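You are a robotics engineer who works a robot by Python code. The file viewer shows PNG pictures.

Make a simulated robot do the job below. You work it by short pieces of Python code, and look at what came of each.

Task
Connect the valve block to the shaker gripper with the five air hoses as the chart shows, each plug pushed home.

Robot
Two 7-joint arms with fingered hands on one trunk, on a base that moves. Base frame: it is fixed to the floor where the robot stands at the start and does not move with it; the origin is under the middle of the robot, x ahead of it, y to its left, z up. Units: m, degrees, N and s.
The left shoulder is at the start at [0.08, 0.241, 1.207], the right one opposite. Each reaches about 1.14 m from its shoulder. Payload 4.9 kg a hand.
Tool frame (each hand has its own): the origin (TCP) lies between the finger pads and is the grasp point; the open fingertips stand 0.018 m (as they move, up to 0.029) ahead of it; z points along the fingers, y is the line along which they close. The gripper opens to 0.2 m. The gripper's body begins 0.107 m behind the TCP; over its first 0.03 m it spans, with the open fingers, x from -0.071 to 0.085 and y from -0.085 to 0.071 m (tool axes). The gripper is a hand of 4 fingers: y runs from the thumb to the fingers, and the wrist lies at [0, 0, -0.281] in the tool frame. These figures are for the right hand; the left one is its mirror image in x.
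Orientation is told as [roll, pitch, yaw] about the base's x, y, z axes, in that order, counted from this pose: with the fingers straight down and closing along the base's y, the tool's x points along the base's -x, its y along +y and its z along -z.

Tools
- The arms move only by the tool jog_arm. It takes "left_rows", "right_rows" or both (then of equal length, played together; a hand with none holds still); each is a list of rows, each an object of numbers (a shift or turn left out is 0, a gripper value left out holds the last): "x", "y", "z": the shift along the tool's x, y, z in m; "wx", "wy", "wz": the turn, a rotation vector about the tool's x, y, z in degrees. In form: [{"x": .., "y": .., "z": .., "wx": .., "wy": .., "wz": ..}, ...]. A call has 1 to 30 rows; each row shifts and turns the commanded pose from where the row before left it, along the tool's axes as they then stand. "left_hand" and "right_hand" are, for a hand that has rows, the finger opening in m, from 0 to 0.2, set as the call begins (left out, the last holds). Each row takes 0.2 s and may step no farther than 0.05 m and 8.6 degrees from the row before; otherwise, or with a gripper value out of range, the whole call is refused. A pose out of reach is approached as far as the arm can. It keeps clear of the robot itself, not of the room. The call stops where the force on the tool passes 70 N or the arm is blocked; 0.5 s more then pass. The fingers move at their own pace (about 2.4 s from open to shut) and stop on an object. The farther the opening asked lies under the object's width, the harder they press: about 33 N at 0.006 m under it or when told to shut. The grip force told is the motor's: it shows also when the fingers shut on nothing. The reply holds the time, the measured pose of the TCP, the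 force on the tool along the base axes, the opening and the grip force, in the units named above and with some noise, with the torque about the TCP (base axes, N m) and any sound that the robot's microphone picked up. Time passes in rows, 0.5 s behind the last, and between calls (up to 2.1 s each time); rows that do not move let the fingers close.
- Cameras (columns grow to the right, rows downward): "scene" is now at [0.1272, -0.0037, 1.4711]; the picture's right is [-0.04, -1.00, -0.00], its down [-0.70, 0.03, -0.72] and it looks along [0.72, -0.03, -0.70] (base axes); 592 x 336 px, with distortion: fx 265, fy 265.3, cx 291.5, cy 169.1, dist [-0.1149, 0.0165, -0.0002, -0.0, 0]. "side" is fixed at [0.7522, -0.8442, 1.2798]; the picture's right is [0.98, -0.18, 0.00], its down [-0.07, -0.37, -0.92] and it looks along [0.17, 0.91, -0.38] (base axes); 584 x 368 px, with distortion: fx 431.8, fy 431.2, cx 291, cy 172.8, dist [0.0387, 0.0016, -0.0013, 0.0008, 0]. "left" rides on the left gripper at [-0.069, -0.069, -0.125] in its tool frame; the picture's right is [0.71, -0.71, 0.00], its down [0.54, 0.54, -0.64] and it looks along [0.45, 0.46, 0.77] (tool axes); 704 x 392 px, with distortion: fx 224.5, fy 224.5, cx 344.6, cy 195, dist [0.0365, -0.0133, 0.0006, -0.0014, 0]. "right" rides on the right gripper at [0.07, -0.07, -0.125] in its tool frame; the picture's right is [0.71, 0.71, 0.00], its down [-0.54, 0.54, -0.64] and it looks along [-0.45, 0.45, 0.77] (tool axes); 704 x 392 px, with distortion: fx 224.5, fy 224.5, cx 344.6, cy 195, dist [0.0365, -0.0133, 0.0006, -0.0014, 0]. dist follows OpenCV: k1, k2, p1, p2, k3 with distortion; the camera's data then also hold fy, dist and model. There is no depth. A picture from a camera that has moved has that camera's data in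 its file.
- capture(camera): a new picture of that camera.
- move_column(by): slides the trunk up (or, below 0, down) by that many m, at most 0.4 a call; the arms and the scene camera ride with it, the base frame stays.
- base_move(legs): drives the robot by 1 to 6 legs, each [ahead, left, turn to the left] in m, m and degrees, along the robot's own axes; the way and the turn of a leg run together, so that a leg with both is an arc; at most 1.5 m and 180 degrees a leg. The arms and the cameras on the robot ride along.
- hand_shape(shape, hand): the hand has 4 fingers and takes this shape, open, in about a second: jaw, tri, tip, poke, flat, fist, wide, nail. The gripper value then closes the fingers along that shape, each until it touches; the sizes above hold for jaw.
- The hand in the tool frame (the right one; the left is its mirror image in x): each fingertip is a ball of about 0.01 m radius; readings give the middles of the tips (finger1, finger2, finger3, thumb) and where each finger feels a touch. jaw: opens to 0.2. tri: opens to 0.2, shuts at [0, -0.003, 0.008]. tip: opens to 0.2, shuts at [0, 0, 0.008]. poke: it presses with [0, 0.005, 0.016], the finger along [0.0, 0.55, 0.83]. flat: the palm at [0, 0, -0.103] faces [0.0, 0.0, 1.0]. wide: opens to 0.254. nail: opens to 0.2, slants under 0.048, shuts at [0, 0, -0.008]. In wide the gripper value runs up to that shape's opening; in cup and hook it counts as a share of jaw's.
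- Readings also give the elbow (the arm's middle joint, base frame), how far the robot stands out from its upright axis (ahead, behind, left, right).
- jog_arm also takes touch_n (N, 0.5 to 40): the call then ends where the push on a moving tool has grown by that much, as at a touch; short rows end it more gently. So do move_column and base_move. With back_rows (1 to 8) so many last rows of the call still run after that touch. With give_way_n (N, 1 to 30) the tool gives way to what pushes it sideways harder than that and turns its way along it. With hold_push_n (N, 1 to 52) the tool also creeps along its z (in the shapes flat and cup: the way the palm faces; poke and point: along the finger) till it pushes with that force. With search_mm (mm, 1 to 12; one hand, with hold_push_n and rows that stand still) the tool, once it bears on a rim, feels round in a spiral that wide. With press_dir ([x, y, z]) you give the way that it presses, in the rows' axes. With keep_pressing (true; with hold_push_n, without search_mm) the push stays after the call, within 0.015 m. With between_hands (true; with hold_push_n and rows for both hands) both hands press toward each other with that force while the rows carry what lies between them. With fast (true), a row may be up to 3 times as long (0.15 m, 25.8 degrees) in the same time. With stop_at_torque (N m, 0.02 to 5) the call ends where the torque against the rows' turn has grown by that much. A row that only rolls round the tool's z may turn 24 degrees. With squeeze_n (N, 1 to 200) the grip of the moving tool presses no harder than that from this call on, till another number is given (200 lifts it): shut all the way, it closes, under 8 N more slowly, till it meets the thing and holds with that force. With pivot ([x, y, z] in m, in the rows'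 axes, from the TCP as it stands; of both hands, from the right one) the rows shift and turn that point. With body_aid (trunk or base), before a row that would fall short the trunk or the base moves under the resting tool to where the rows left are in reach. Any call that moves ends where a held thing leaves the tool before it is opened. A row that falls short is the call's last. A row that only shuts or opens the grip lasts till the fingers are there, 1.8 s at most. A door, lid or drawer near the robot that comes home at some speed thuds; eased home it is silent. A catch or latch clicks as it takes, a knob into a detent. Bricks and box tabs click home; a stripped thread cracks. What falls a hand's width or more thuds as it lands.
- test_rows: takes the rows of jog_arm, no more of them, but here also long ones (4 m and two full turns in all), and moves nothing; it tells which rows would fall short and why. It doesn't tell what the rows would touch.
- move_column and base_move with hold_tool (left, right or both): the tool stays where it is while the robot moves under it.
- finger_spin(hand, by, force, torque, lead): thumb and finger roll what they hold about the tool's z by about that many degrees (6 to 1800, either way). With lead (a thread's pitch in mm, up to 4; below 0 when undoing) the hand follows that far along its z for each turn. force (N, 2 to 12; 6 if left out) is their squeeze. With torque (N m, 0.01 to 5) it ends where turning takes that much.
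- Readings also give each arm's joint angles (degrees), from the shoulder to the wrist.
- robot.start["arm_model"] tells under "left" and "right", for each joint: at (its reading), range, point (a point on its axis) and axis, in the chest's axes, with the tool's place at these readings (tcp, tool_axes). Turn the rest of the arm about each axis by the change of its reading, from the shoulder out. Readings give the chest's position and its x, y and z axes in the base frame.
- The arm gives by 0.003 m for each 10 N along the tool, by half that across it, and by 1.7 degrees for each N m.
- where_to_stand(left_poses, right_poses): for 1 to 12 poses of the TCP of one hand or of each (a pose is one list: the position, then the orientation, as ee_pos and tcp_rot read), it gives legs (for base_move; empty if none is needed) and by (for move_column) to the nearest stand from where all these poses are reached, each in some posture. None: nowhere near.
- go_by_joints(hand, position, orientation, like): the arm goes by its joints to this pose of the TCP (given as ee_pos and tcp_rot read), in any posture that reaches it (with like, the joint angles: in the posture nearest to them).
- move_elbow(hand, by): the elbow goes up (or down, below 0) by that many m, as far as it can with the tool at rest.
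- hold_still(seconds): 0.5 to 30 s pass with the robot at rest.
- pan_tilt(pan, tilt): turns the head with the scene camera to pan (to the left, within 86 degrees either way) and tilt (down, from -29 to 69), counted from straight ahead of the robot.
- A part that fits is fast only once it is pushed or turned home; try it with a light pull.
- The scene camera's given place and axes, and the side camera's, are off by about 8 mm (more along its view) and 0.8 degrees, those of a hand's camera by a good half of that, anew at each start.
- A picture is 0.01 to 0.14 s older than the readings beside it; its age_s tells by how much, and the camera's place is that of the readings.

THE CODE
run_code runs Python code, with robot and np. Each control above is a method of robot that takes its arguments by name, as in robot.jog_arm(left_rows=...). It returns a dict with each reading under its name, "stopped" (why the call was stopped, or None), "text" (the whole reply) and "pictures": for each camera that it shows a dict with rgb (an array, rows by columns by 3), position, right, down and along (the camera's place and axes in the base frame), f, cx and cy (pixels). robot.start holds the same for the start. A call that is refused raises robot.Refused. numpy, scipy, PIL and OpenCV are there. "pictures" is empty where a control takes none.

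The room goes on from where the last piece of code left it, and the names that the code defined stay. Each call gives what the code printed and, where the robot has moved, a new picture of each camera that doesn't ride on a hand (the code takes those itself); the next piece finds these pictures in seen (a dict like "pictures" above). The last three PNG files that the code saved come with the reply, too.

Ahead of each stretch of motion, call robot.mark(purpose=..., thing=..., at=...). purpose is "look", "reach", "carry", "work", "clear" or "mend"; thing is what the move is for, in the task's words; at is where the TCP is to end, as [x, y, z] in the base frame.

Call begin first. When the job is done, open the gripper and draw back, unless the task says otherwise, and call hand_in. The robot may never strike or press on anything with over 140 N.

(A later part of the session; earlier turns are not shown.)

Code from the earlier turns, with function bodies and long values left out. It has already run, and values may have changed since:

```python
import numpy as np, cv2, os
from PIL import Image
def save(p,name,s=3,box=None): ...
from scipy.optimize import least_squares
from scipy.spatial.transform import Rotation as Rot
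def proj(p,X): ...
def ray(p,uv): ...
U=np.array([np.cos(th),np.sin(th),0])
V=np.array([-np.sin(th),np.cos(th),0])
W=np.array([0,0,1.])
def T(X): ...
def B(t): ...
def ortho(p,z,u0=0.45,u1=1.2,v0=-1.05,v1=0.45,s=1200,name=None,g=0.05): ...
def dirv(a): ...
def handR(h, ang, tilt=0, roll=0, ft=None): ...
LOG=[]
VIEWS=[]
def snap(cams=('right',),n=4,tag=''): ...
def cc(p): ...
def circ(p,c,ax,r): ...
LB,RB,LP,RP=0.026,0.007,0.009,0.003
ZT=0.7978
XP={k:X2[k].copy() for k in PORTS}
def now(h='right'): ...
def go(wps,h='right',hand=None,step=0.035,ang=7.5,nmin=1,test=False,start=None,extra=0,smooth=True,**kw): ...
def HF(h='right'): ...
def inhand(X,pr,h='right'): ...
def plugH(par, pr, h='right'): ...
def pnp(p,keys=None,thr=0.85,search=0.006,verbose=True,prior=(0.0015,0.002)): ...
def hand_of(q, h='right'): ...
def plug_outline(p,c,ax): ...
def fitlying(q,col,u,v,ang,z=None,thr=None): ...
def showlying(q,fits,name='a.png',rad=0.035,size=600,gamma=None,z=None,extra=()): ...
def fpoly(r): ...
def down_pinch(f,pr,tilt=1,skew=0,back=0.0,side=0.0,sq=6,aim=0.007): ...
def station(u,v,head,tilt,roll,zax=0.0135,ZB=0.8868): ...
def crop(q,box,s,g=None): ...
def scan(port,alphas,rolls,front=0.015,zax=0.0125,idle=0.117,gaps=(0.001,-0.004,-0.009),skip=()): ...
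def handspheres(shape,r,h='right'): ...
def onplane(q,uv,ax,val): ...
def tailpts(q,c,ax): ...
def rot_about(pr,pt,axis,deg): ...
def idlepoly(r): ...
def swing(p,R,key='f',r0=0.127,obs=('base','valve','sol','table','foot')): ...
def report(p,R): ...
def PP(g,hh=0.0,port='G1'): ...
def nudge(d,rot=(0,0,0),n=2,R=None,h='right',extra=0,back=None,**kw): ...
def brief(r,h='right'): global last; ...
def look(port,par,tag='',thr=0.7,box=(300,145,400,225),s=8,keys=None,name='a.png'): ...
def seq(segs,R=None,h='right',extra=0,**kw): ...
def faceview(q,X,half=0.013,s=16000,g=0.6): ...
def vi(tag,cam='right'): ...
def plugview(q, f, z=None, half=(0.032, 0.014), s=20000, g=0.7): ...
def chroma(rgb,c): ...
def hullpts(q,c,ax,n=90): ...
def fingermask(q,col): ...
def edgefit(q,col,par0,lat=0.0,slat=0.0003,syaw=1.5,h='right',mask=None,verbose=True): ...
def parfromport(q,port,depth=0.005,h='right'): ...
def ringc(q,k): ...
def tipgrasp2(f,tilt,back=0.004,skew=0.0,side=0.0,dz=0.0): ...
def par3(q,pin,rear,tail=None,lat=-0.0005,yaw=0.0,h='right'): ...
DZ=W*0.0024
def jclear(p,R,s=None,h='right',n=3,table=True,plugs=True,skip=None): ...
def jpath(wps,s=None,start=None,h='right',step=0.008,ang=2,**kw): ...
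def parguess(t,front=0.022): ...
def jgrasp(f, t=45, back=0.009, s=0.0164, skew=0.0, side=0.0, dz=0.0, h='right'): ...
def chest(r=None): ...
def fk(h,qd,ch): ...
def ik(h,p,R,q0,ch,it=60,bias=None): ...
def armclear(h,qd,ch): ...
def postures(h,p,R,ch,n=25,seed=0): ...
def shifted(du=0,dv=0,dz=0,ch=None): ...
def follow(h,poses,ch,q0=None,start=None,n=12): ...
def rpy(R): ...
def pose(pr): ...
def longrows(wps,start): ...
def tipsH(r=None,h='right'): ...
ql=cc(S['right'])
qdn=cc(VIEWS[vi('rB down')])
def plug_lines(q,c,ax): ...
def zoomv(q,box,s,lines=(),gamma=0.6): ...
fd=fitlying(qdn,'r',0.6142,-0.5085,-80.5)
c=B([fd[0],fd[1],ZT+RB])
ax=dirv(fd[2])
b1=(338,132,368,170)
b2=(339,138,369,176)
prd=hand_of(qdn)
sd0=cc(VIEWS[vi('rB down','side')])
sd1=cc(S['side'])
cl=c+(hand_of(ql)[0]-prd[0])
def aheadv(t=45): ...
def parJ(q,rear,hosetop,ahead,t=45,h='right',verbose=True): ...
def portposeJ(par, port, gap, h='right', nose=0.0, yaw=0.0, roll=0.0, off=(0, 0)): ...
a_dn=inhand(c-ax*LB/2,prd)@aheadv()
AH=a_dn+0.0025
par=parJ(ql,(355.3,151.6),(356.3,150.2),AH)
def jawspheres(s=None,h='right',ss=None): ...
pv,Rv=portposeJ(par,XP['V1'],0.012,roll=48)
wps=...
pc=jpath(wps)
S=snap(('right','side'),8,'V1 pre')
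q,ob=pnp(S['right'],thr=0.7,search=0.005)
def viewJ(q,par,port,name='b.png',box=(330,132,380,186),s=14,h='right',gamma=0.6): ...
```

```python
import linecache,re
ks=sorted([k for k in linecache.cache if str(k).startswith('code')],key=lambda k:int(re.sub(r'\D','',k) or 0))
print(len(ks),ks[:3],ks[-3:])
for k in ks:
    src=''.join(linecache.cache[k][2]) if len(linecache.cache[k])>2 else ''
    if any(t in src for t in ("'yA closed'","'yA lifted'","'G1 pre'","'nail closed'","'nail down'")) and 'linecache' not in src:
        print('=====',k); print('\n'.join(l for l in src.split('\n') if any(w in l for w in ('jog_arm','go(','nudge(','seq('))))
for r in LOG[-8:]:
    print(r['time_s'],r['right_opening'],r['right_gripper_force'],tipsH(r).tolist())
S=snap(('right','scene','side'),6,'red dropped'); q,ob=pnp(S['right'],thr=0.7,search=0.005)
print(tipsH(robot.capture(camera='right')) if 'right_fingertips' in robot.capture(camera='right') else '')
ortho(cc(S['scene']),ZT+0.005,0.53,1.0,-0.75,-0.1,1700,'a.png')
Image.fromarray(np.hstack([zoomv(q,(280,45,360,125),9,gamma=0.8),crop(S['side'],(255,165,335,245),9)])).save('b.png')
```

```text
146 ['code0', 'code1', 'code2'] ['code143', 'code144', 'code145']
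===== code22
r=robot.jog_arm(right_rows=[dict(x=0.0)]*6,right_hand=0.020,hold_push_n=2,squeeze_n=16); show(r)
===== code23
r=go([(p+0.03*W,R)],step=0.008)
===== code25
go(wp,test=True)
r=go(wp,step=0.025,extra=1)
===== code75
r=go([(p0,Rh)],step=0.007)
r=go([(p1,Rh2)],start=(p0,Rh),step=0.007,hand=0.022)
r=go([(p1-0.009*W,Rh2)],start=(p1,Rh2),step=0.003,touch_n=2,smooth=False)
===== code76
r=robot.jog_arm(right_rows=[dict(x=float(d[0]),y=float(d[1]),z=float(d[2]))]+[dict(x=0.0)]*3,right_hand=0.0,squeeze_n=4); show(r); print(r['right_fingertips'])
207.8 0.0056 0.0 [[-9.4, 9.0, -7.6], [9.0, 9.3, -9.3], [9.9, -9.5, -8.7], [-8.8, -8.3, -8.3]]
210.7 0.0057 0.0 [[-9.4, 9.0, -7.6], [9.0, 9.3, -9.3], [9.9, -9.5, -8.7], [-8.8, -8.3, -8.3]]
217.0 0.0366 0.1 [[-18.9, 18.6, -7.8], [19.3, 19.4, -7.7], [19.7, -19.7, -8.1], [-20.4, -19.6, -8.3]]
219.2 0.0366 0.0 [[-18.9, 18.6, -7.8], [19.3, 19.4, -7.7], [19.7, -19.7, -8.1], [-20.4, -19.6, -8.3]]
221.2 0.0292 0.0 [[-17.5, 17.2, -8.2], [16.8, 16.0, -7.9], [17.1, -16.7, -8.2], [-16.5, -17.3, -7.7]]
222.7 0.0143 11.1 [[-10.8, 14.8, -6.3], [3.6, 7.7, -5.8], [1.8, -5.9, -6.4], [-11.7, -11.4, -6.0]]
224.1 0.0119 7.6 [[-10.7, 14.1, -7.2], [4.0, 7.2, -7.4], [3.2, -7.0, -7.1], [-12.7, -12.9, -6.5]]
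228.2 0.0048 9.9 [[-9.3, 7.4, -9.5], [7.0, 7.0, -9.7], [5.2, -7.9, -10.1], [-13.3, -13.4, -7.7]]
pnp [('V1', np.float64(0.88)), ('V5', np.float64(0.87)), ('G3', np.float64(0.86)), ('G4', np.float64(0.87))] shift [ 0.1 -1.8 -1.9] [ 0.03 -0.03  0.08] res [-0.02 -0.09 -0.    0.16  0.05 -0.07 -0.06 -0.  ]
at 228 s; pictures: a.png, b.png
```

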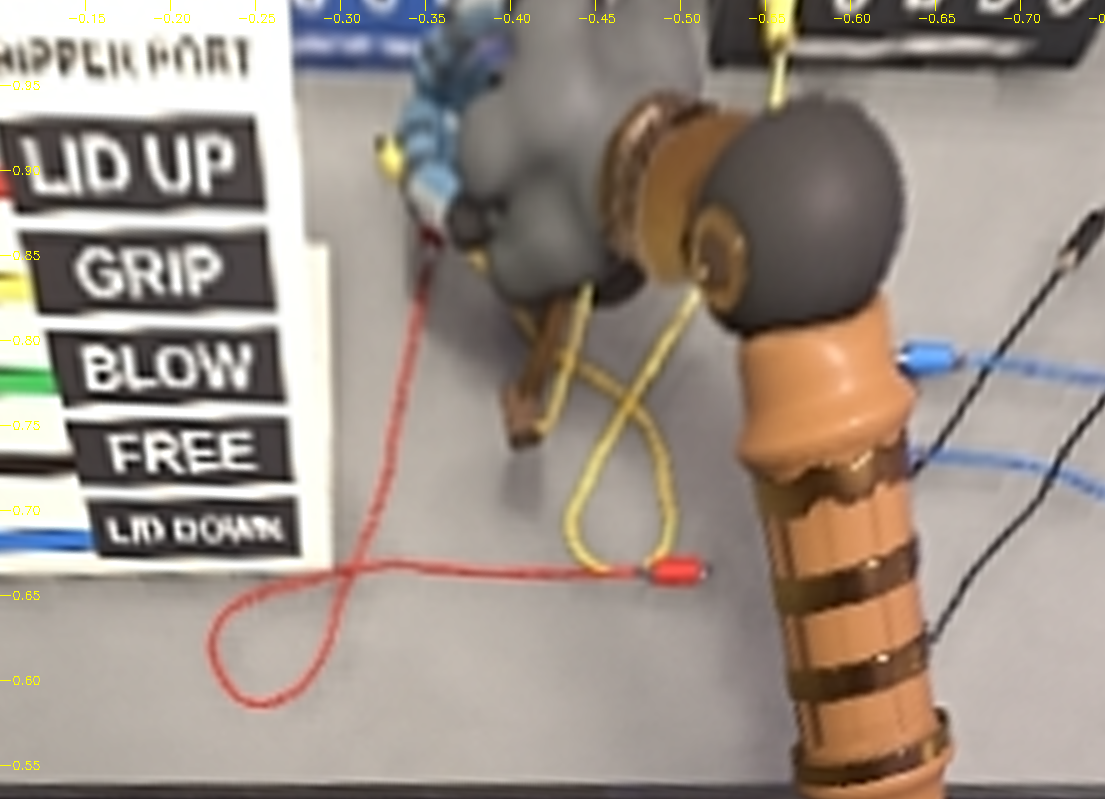

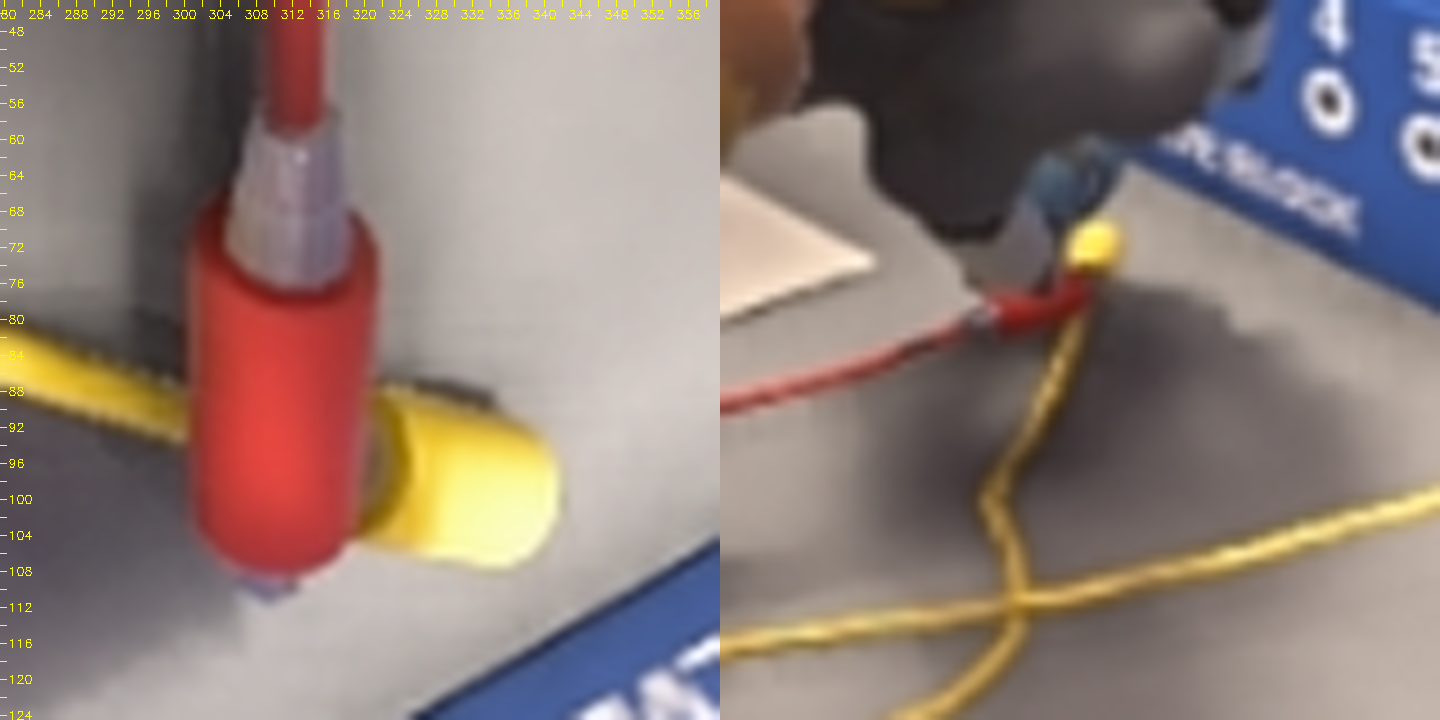

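```python
pts=[((311.3,71.3),-LB/2),((312.2,57.0),-LB/2-0.0105),((309.9,99.5),LB/2),((309.3,107.5),LB/2+0.0062)]
def fit3(q,pts,x0):
    def geo(x):
        ax=dirv(x[2])*np.cos(np.radians(x[3]))+W*np.sin(np.radians(x[3]))
        z=ZT+RB*np.cos(np.radians(x[3]))+abs(LB/2*np.sin(np.radians(x[3])))
        return B([x[0],x[1],z]),ax
    def f(x):
        c,ax=geo(x); return (proj(q,np.array([c+ax*a for _,a in pts]))-np.array([p for p,_ in pts])).ravel()
    s=least_squares(f,x0,x_scale=[.001,.001,1,1]); print(np.round(s.x,4),np.round(s.fun,2)); return geo(s.x)
cr,axr=fit3(q,pts,[0.87,-0.355,-8,15])
fy=fitlying(q,'y',0.897,-0.340,42); print(fy)
sd=cc(S['side'])
Image.fromarray(np.hstack([zoomv(q,(280,45,360,125),9,plug_outline(q,cr,axr),gamma=0.8),zoomv(sd,(275,180,315,220),18,plug_outline(sd,cr,axr),gamma=0.8)])).save('a.png')
def jpose(M,ang,t,s,h='right',roll=0):
    R=handR(h,ang,t,roll); return M-R@HF(h)@np.array([-s,0,-0.0078]),R
M=cr-axr*0.007+DZ+W*0.0113
for ang in (12,18,25):
    print(ang,jclear(*jpose(M,ang,45,0.0115),s=0.0115,n=4))
```

```text
[  0.8696  -0.3549 -12.1395   7.9908] [ 0.07  0.11 -0.02 -0.21 -0.16  1.15  0.11 -1.02]
(np.float64(0.9039064293097359), np.float64(-0.33365765086753857), np.float64(36.41889760160094))
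12 [(8.9, 'table', 'LL2'), (12.7, 'chart', 'palm'), (27.8, 'foot', 'LL1'), (70.4, 'valve', 'UR1')]
18 [(8.9, 'table', 'LL2'), (20.7, 'chart', 'palm'), (31.9, 'foot', 'LL1'), (68.4, 'valve', 'UR1')]
25 [(8.9, 'table', 'LL2'), (30.6, 'chart', 'palm'), (35.0, 'foot', 'LL1'), (66.3, 'valve', 'UR1')]
at 228 s; pictures: a.png
```

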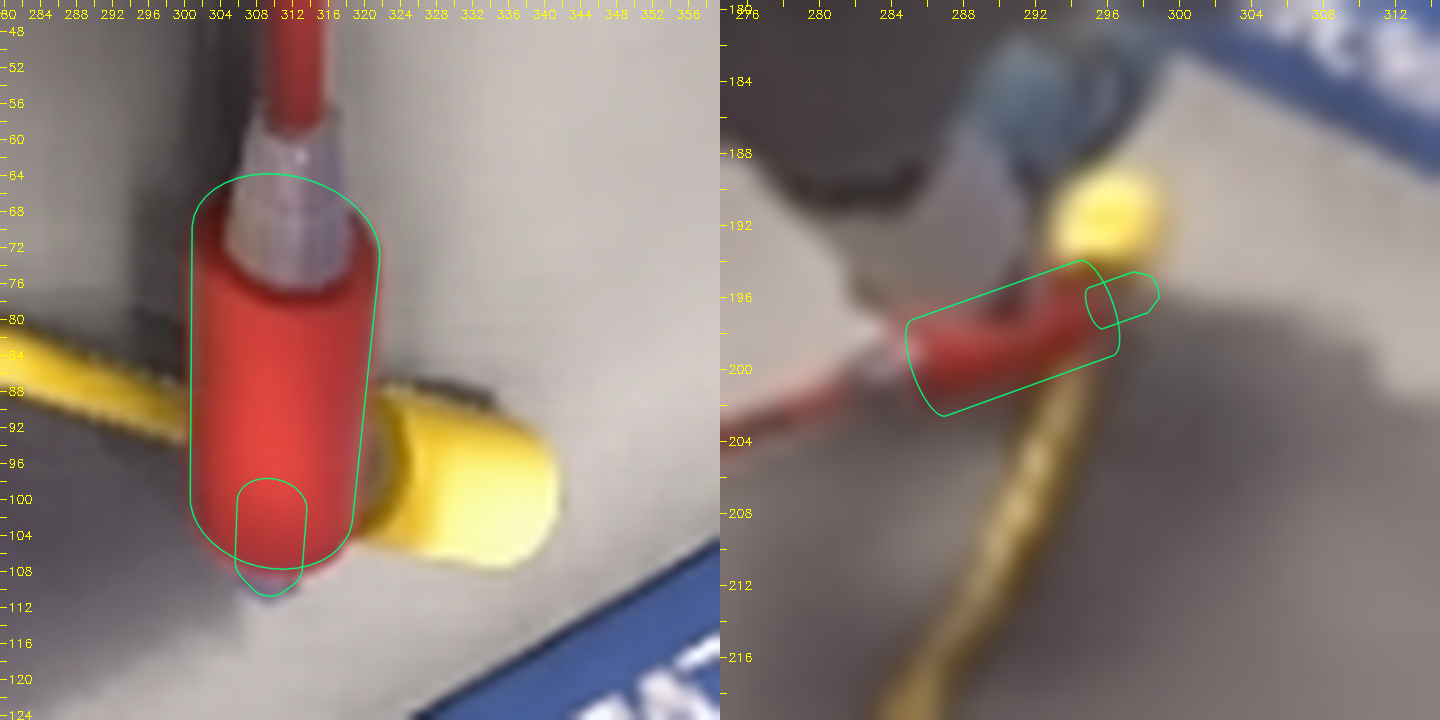

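```python
ps,Rs=jpose(M,12,45,0.0115)
pe,Re=jpose(B([0.822,-0.359,T(M)[2]-0.001]),17,45,0.0115)
print(jpath([(ps+W*0.012,Rs)],s=0.0115),jpath([(pe,Re)],s=0.0115,start=(ps,Rs)))
robot.mark(purpose='mend',thing='dropped red hose plug',at=[float(x) for x in ps])
r=go([(ps+W*0.012,Rs)],hand=0.0135,step=0.012,ang=5)
print(tipsH())
S=snap(('right',),4,'red saddle pre'); q,ob=pnp(S['right'],thr=0.7,search=0.004)
pr=hand_of(q); print('pinch point in hand',np.round(inhand(cr-axr*0.007,pr)*1000,1))
Image.fromarray(np.hstack([zoomv(q,(312,105,392,185),9,gamma=0.7),zoomv(q,(312,105,392,185),9,plug_outline(q,cr,axr),gamma=0.7)])).save('a.png')
```

```text
[(10.5, 'chart', 'palm', 1.0), (20.9, 'table', 'LL2', 1.0), (36.0, 'foot', 'LL1', 1.0), (66.8, 'valve', 'UR1', 0.06), (80.3, 'sol5', 'UR1', 0.06)] [(7.9, 'table', 'LL2', 1.0), (11.5, 'chart', 'palm', 0.33), (29.0, 'foot', 'LL1', 0.17), (76.9, 'valve', 'UR1', 0.17), (90.5, 'gusset-0.2', 'UL0', 0.17)]
t 230.3 stop None | T [ 0.8672 -0.3515  0.8408] rpy [35.0, -30.3, -14.1] F [-0.2 -0.4  0.3] M [-0.02 -0.02  0.  ] open 0.0146 grip 0.0 q [35.4, 15.4, -70.1, 113.9, -5.1, -78.0, -18.2] elb [ 0.38 -0.64  0.88] {'right_touch': [None, None, None, [0.0062, -0.0182, 0.0191]], "right joints allow a turn about the tool's z of": [200.0, -260.0]}
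 settled [ 0.866  -0.3517  0.842 ] err [ 0.6  1.2 -2.9] [-0.24 -0.07  0.05]
[[-11.1  11.5  -7.8]
 [ 10.8  11.2  -8.3]
 [ 11.7 -12.   -8.6]
 [-12.2 -12.4  -8.5]]
pnp [('V1', np.float64(0.87)), ('V3', np.float64(0.7)), ('G3', np.float64(0.79))] shift [-0.2 -2.1  0. ] [ 0.01 -0.01 -0.06] res [ 0.06 -0.12 -0.09  0.11  0.   -0.  ]
pinch point in hand [-27.7   1.1 -23.7]
at 231 s; pictures: scene, side, a.png
```

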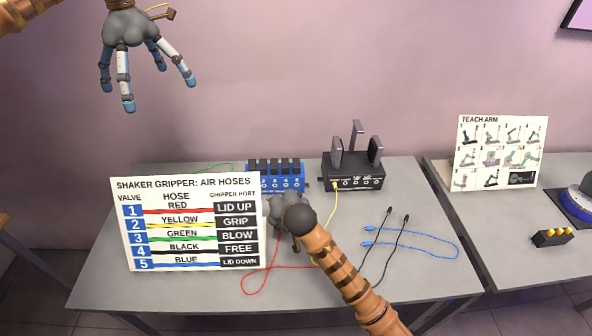

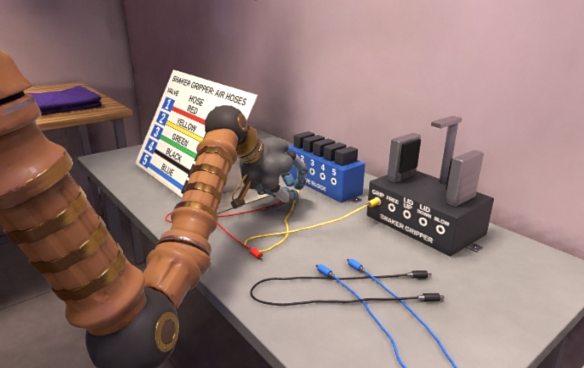

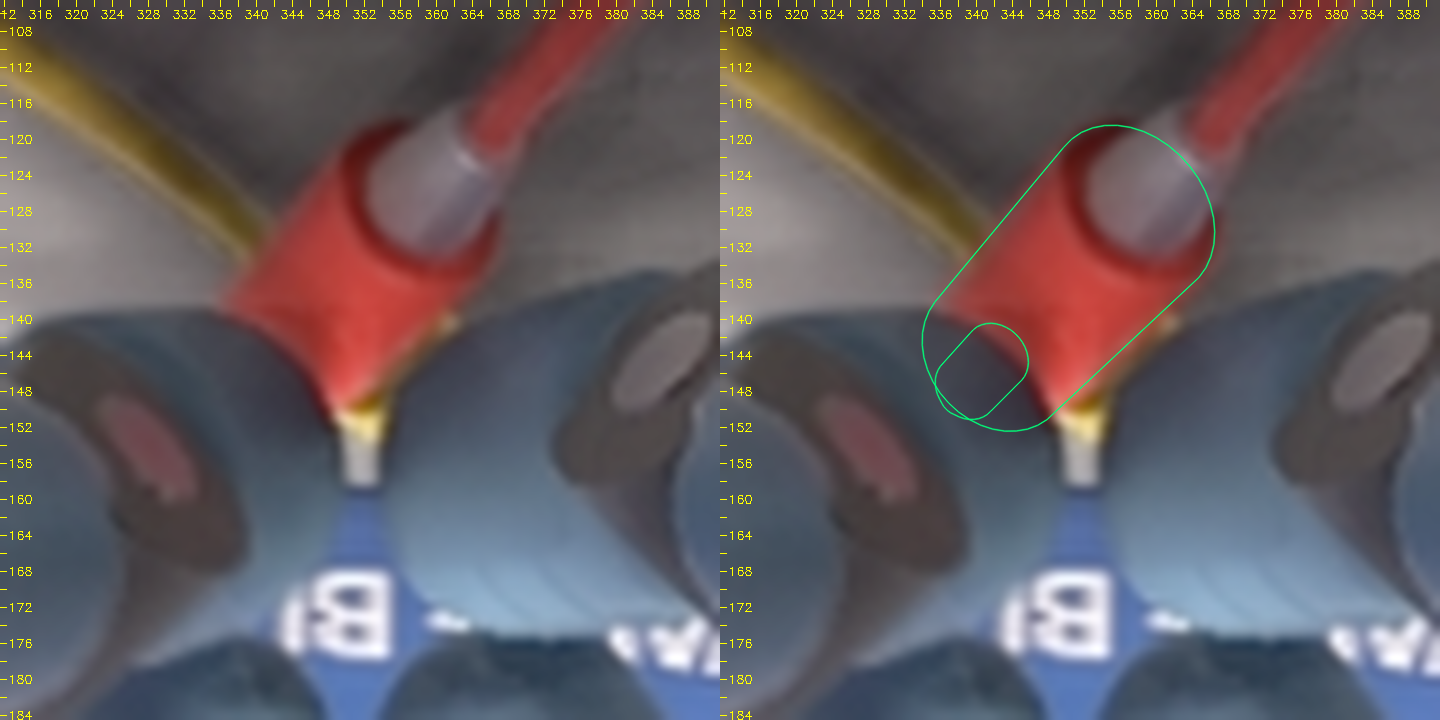

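```python
r=seq([((0,-0.5,-12),5)],touch_n=2.5)
print(tipsH())
Rk_=now()[1]; pd=[float(x) for x in Rk_.T@(-W)]
r=seq([((-4,-1,0),1,(0,0,0.5)),((-36,-7,0),6,(0,0,4.5)),((-2,0,0),1)],hold_push_n=2.5,press_dir=pd)
print(tipsH())
S=snap(('right','scene'),4,'red dragged'); q,ob=pnp(S['right'],thr=0.7,search=0.004)
Image.fromarray(np.hstack([zoomv(q,(312,115,392,195),9,gamma=0.7),crop(q,(232,45,472,285),3)])).save('a.png')
```

```text
t 232.4 T [ 0.867  -0.3526  0.8333] [35.2, -30.2, -14.3] F [-0.5  0.1  0.6] M [ 0.05  0.03 -0.01] open 0.0147 grip 0.0 stop None heard None
   touch [[17.8, -7.5, 11.1], None, None, [6.1, -13.9, 13.9]] tips [[15.5, 0.3, 8.3], [0.3, 15.6, 8.3], [-16.7, -0.2, 8.6], [-0.2, -17.4, 8.5]]
[[-10.7  11.2  -8.3]
 [ 10.8  11.2  -8.3]
 [ 11.7 -12.   -8.6]
 [-12.2 -12.4  -8.5]]
t 234.5 T [ 0.8251 -0.3612  0.8321] [35.2, -30.1, -9.5] F [ 0.2 -1.   2.4] M [-0.02  0.01 -0.02] open 0.0153 grip 5.1 stop None heard None
   touch [] tips [[10.1, -0.3, 5.3], [-0.5, 9.6, 3.8], [-10.4, -0.9, 4.0], [-0.4, -13.0, 5.1]]
[[-7.4  6.9 -5.3]
 [ 7.1  6.4 -3.8]
 [ 6.7 -8.  -4. ]
 [-8.9 -9.5 -5.1]]
pnp [('V3', np.float64(0.77)), ('G2', np.float64(0.8)), ('G3', np.float64(0.84))] shift [-0.7 -0.9 -1.9] [ 0.07 -0.05 -0.03] res [-0.01 -0.05  0.02  0.05 -0.02 -0.03]
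at 235 s; pictures: scene, side, a.png
```

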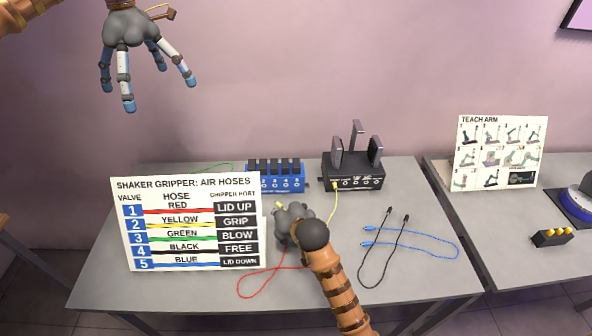

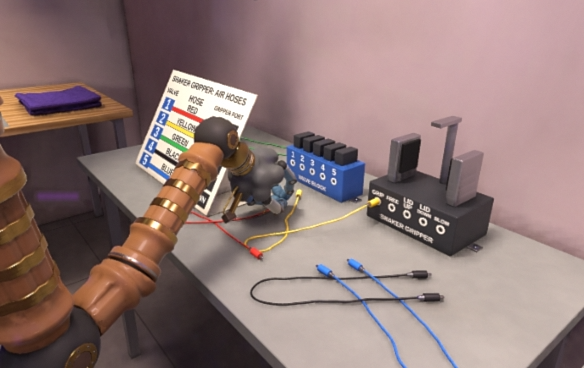

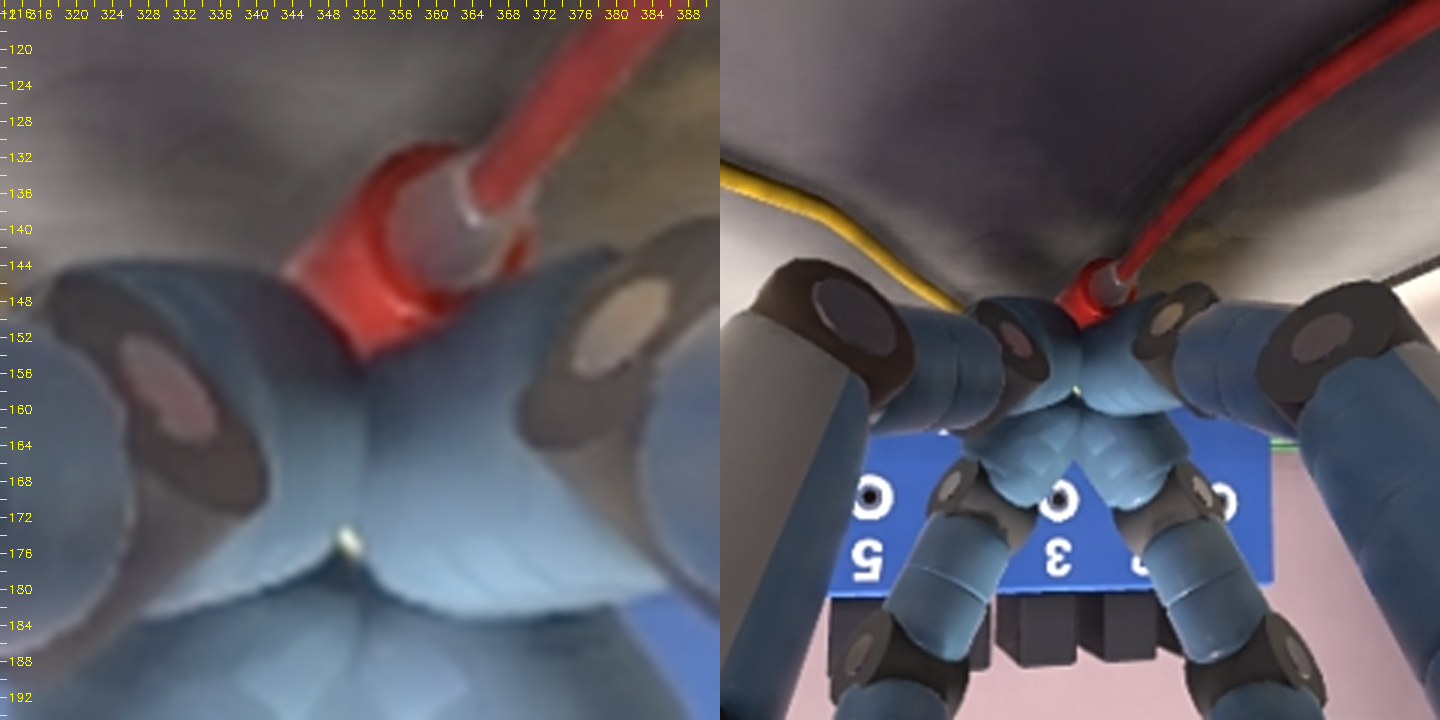

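```python
r=seq([((0,0,11),3)],right_hand=0.036)
print(tipsH())
S=snap(('right','scene'),4,'red open'); q,ob=pnp(S['right'],thr=0.7,search=0.004)
fr=fitlying(q,'r',0.828,-0.360,-5); print(fr)
showlying(q,[fr],rad=0.04,size=700,name='a.png')
ortho(q,ZT+0.003,0.74,0.93,-0.46,-0.27,4000,'b.png',g=0.02)
for ang in (0,5,10,15): print(ang,jclear(*jgrasp(fr,45,skew=ang-fr[2]),s=0.017,n=3))
```

```text
t 235.5 T [ 0.8254 -0.3618  0.8398] [35.1, -30.1, -9.4] F [-0.1 -0.5  0. ] M [-0.02 -0.01  0.03] open 0.0361 grip 0.0 stop None heard None
   touch [] tips [[27.7, -0.1, 8.3], [-0.7, 27.9, 8.1], [-26.9, -0.3, 8.2], [0.3, -26.9, 8.0]]
[[-19.7  19.5  -8.3]
 [ 20.2  19.2  -8.1]
 [ 18.8 -19.2  -8.2]
 [-19.2 -18.8  -8. ]]
pnp [('V3', np.float64(0.88)), ('V5', np.float64(0.87)), ('G2', np.float64(0.83)), ('G3', np.float64(0.84))] shift [-1.  -1.2 -0.7] [ 0.03 -0.   -0.01] res [ 0.04 -0.07 -0.02  0.04 -0.08  0.1   0.06 -0.09]
(np.float64(0.8229525571108913), np.float64(-0.3641759617485809), np.float64(-0.9686954784894724))
0 [(-2.7, 'chart', 'palm'), (0.6, 'table', 'LL2'), (20.0, 'foot', 'LL0')]
5 [(0.6, 'table', 'LL2'), (4.0, 'chart', 'palm'), (23.6, 'foot', 'LL0')]
10 [(0.6, 'table', 'LL2'), (10.3, 'chart', 'palm'), (27.8, 'foot', 'LL0')]
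15 [(0.6, 'table', 'LL2'), (17.3, 'chart', 'palm'), (32.5, 'foot', 'LL1')]
at 235 s; pictures: scene, side, a.png, b.png
```

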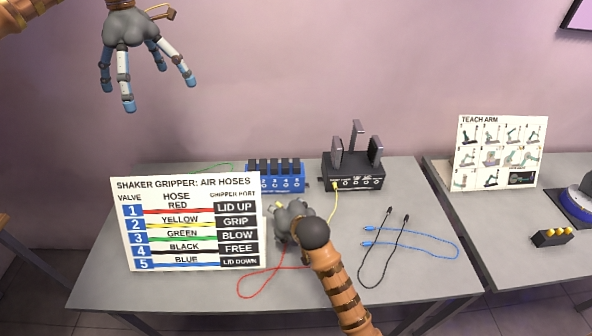

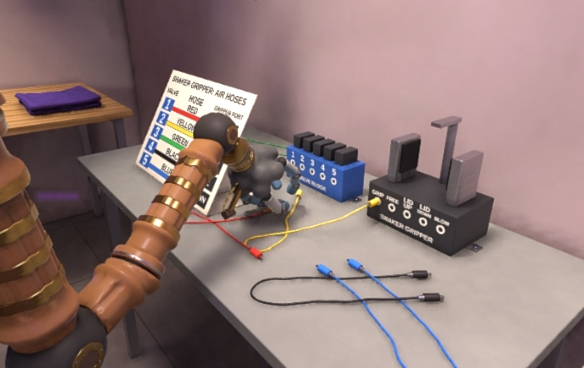

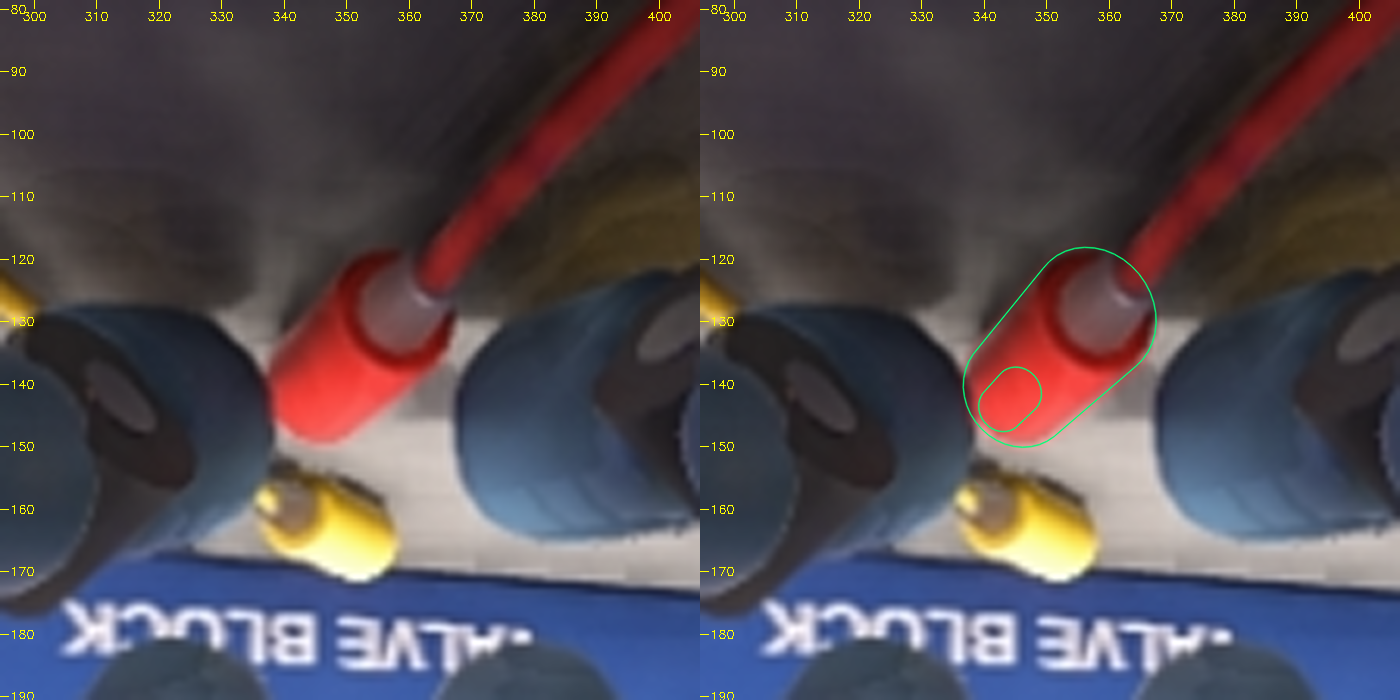

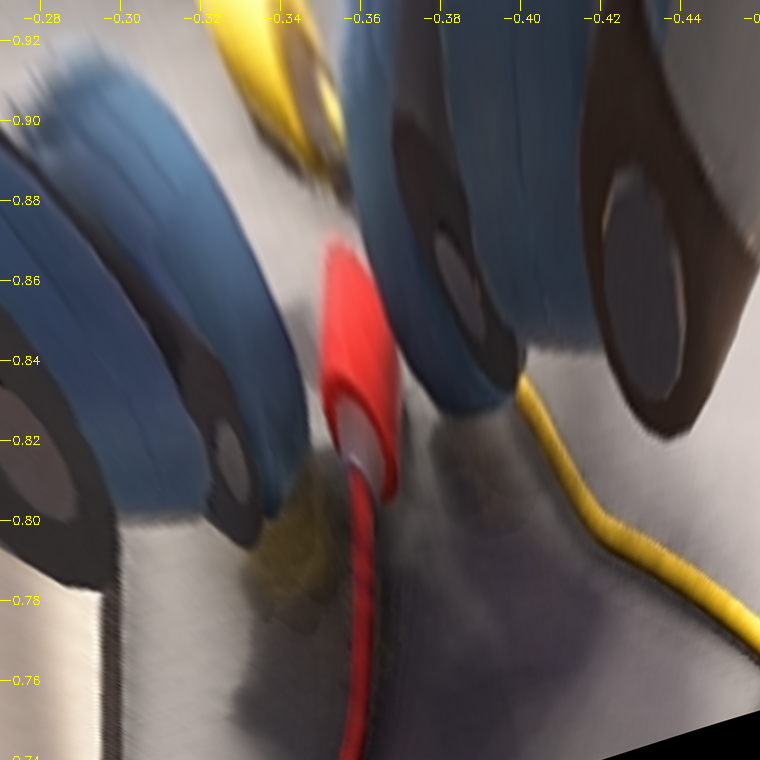

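```python
fr=(0.824,-0.3640,-1)
pg,Rg=jgrasp(fr,45,back=0.0085,skew=8)
off=now()[0]-hand_of(q)[0]; print('reading minus vision',T(off)*1000)
pg=pg+B([T(off)[0],T(off)[1],0])
robot.mark(purpose='reach',thing='red hose plug',at=[float(x) for x in pg])
r=go([(pg+W*0.008,Rg),(pg-W*0.003,Rg)],hand=0.030,step=0.003,ang=3,touch_n=3.5)
print(tipsH()); brief(r)
S=snap(('right',),6,'rB down2'); q,ob=pnp(S['right'],thr=0.7,search=0.004)
Image.fromarray(zoomv(q,(322,122,382,182),13,gamma=0.6)).save('a.png')
```

```text
reading minus vision [1.0285 1.1769 0.813 ]
t 237.9 stop stopped in row 8 (right hand): the force on the tool changed by as much as was asked; the commanded pose now lies on the row's line, as far along as the tool got | T [ 0.8226 -0.3605  0.8286] rpy [35.6, -30.0, -19.2] F [ 0.5 -1.   2.7] M [-0.01 -0.02  0.01] open 0.0298 grip 0.1 q [41.6, 3.0, -72.4, 118.2, -14.8, -77.0, -22.4] elb [ 0.3  -0.59  0.86] {'right_touch': [None, None, None, [0.0066, -0.0252, 0.0188]], "right joints allow a turn about the tool's z of": [190.0, -270.0], 'stopped in row 8 (right hand)': "the force on the tool changed by as much as was asked; the commanded pose now lies on the row's line, as far along as the tool got"}
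 settled [ 0.8223 -0.3613  0.831 ] err [-0.3  0.6  5.3] [ 0.26 -0.33  0.35]
[[-17.7  17.1  -8.4]
 [ 17.9  18.   -8.1]
 [ 17.6 -16.3  -7.5]
 [-16.9 -17.   -8.6]]
t 237.9 T [ 0.8226 -0.3605  0.8286] [35.6, -30.0, -19.2] F [ 0.5 -1.   2.7] M [-0.01 -0.02  0.01] open 0.0298 grip 0.1 stop stopped in row 8 (right hand): the force on the tool changed by as much as was asked; the commanded pose now lies on the row's line, as far along as the tool got heard None
   touch [None, None, None, [6.6, -25.2, 18.8]] tips [[24.6, -0.4, 8.4], [0.1, 25.4, 8.1], [-24.0, 0.9, 7.5], [-0.1, -24.0, 8.6]]
pnp [('V1', np.float64(0.88)), ('V3', np.float64(0.87)), ('G3', np.float64(0.89)), ('G4', np.float64(0.89)), ('G5', np.float64(0.89))] shift [-0.3 -0.3 -2.3] [ 0.08 -0.1  -0.08] res [ 0.   -0.08 -0.03  0.06  0.11 -0.08 -0.03 -0.03 -0.06  0.1 ]
at 238 s; pictures: scene, side, a.png
```

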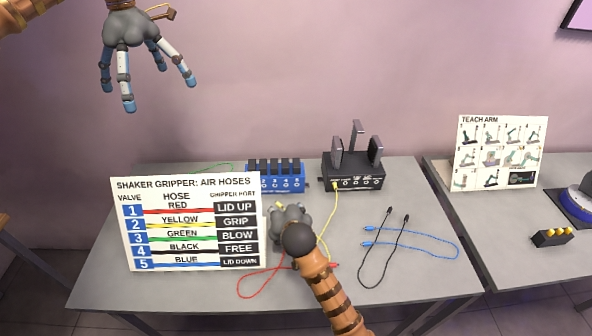

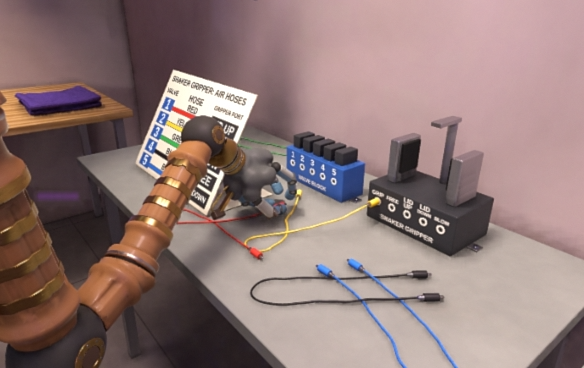

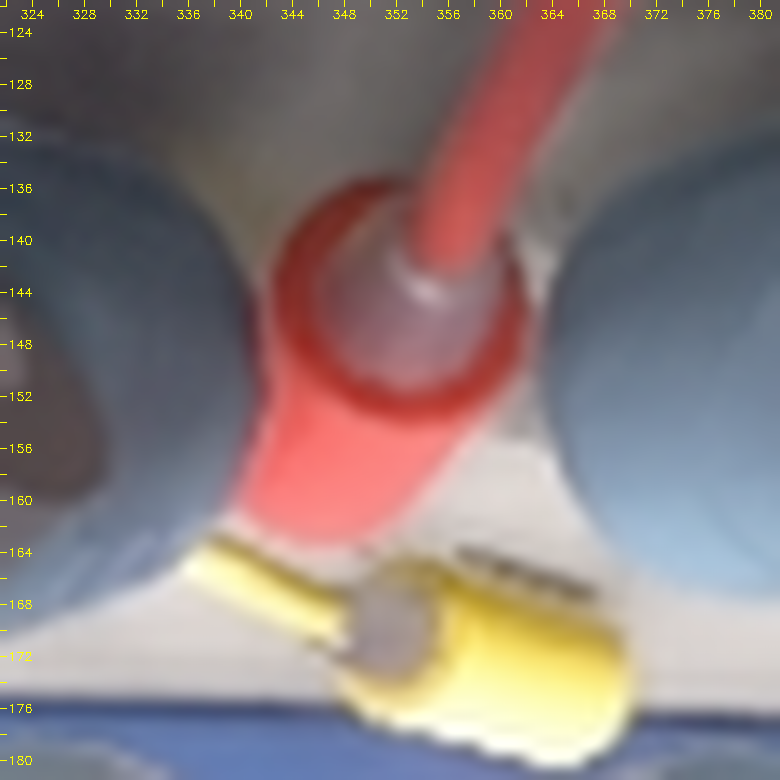

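```python
r=seq([((0,0,-6.5),2)],extra=4,right_hand=0.019,squeeze_n=18)
print(tipsH(),[None if t is None else np.round(np.array(t)@HF()*1000,1).tolist() for t in r.get('right_touch',[])])
S=snap(('right','side'),6,'rB pinched2'); q=cc(S['right'])
Image.fromarray(np.hstack([zoomv(q,(322,127,382,187),12,gamma=0.5),crop(S['side'],(235,170,315,250),9)])).save('a.png')
```

```text
t 239.6 T [ 0.8225 -0.3604  0.8227] [35.6, -30.0, -19.1] F [ 0.1 -0.4  2.8] M [ 0.02 -0.01  0.03] open 0.0222 grip 15.7 stop None heard None
   touch [[11.3, 1.1, 7.1], None, None, [4.0, -10.2, 7.2]] tips [[15.5, 4.8, 4.5], [-0.1, 10.0, 2.0], [-10.1, -1.2, 2.5], [-0.3, -15.3, 5.3]]
[[ -7.6  14.4  -4.5]
 [  7.1   7.   -2. ]
 [  6.3  -8.   -2.5]
 [-10.6 -11.   -5.3]] [[-7.2, 8.8, -7.1], None, None, [-10.0, -4.4, -7.2]]
at 240 s; pictures: scene, side, a.png
```

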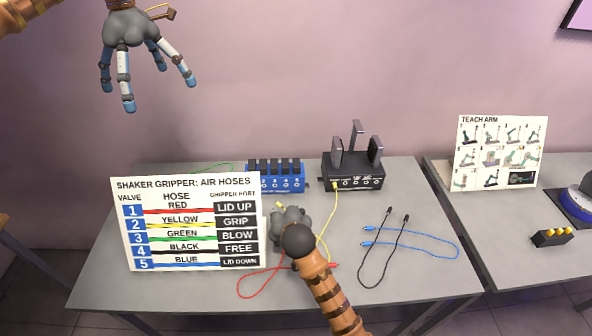

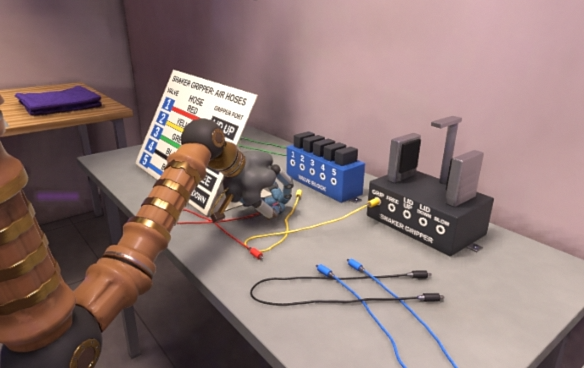

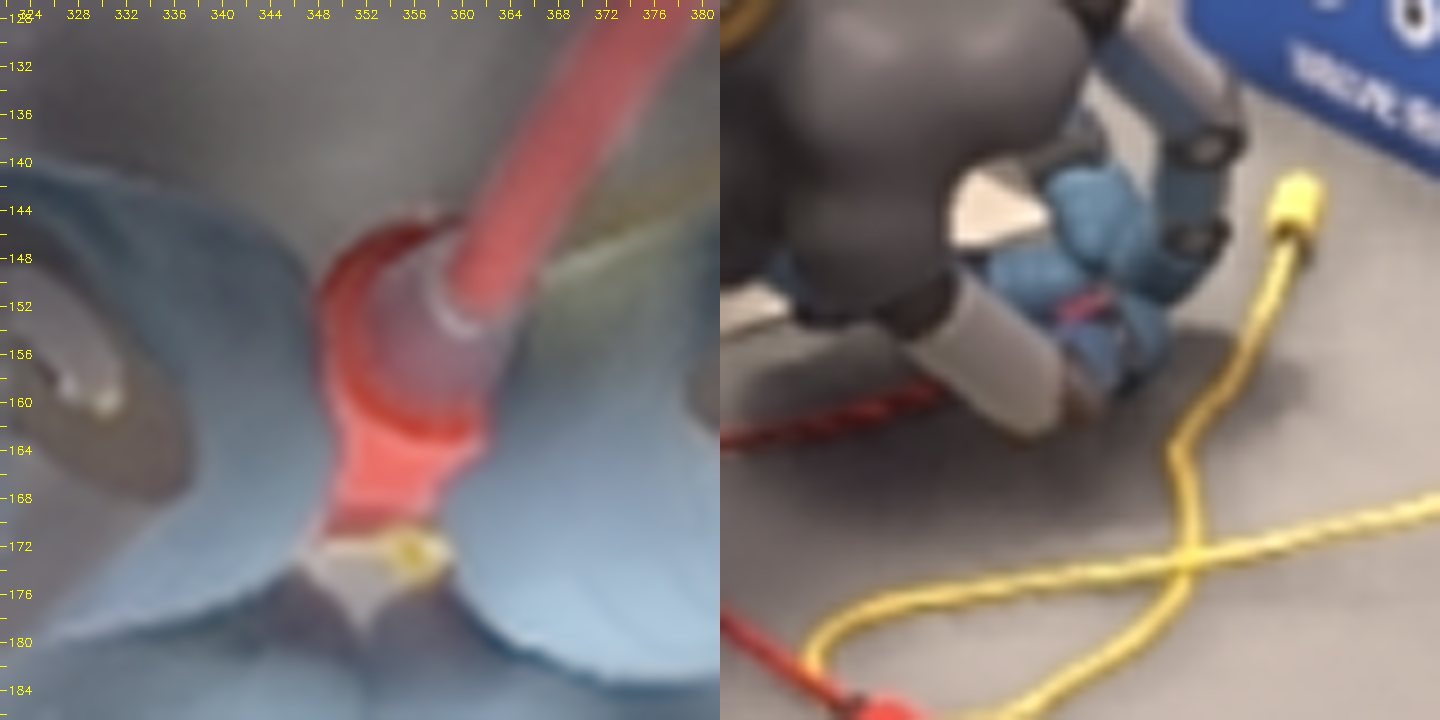

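```python
robot.mark(purpose='carry',thing='red hose plug to valve port 1',at=[float(x) for x in pv])
def tch(r=None,h='right'):
    r=last if r is None else r
    return [None if t is None else np.round(np.array(t)@HF(h)*1000,1).tolist() for t in r.get(h+'_touch',[])]
r=seq([((1,-1,5),1),((10,-3,16),2),((8,-1,9),1)],extra=1)
print(tipsH(),tch())
S=snap(('right','side'),10,'rB lifted3'); q=cc(S['right'])
Image.fromarray(np.hstack([zoomv(cc(VIEWS[vi('rB pinched2')]),(338,138,374,180),18,gamma=0.5),zoomv(q,(338,138,374,180),18,gamma=0.5)])).save('a.png')
```

```text
t 241.5 T [ 0.8409 -0.3653  0.8525] [35.6, -30.0, -19.1] F [-0.  -0.2 -0.1] M [-0.02  0.01  0.01] open 0.0192 grip 0.0 stop stopped in row 5 (right hand): the held thing left the tool; the commanded pose is now the measured one heard None
   touch [] tips [[18.9, 0.0, 7.6], [1.0, 19.3, 7.9], [-18.3, 0.0, 8.4], [-0.1, -18.9, 7.9]]
[[-13.4  13.4  -7.6]
 [ 12.9  14.4  -7.9]
 [ 12.9 -12.9  -8.4]
 [-13.3 -13.4  -7.9]] []
at 242 s; pictures: scene, side, a.png
```

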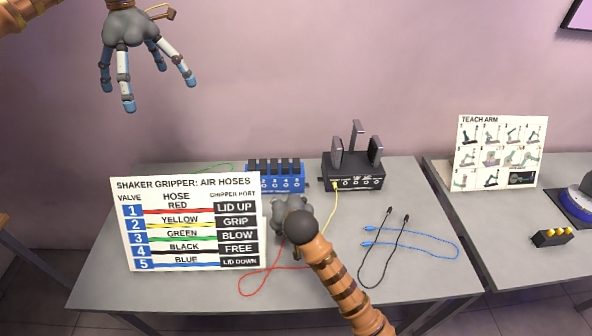

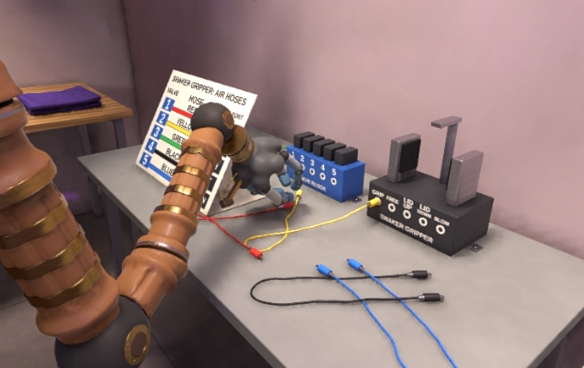

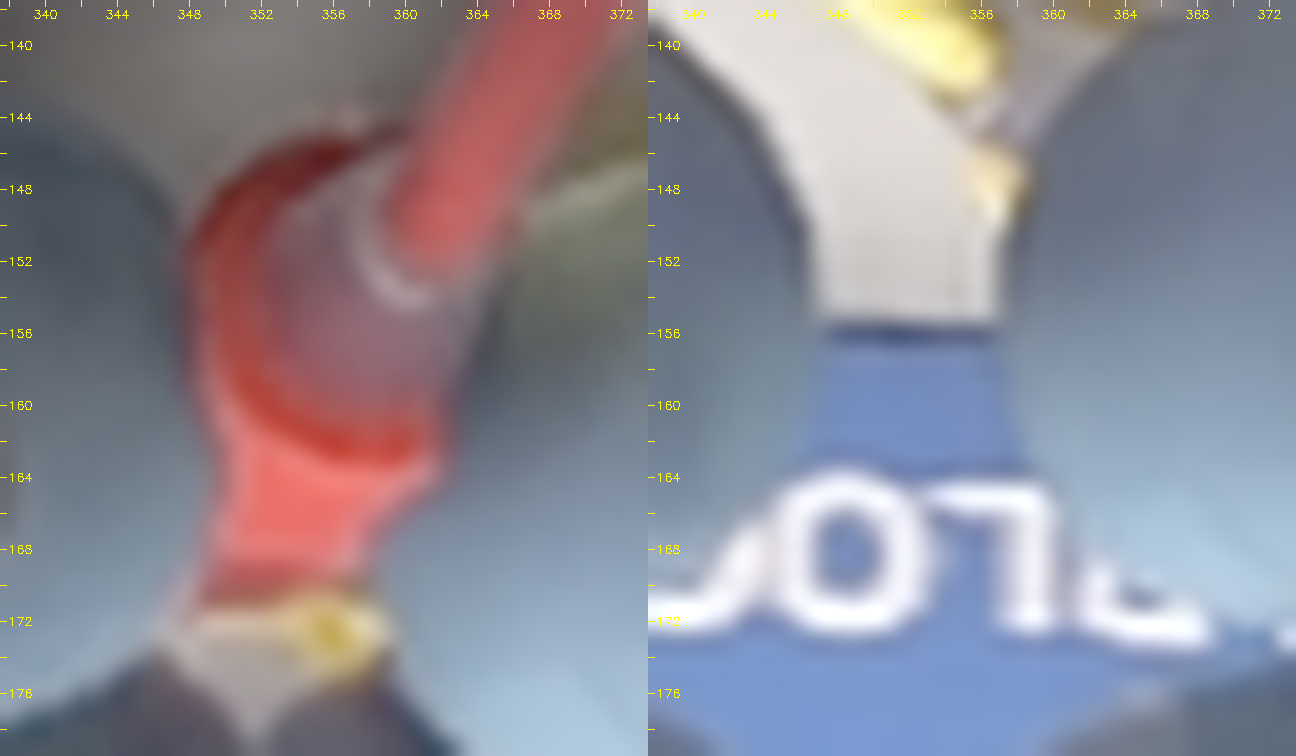

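```python
S=snap(('right','scene','side'),6,'red dropped2'); q,ob=pnp(S['right'],thr=0.7,search=0.004)
Image.fromarray(np.hstack([zoomv(q,(300,80,400,180),7,gamma=0.7),zoomv(cc(S['side']),(265,180,315,230),14,gamma=0.8)])).save('a.png')
ortho(q,ZT+0.007,0.76,0.95,-0.46,-0.27,4000,'b.png',g=0.02)
```

```text
pnp [('V1', np.float64(0.75)), ('V2', np.float64(0.79)), ('G2', np.float64(0.85)), ('G3', np.float64(0.88)), ('G4', np.float64(0.88))] shift [-0.2 -0.5 -1.2] [ 0.05 -0.01 -0.09] res [ 0.12 -0.05 -0.15  0.01  0.03  0.05  0.04 -0.06 -0.05  0.03]
at 242 s; pictures: a.png, b.png
```

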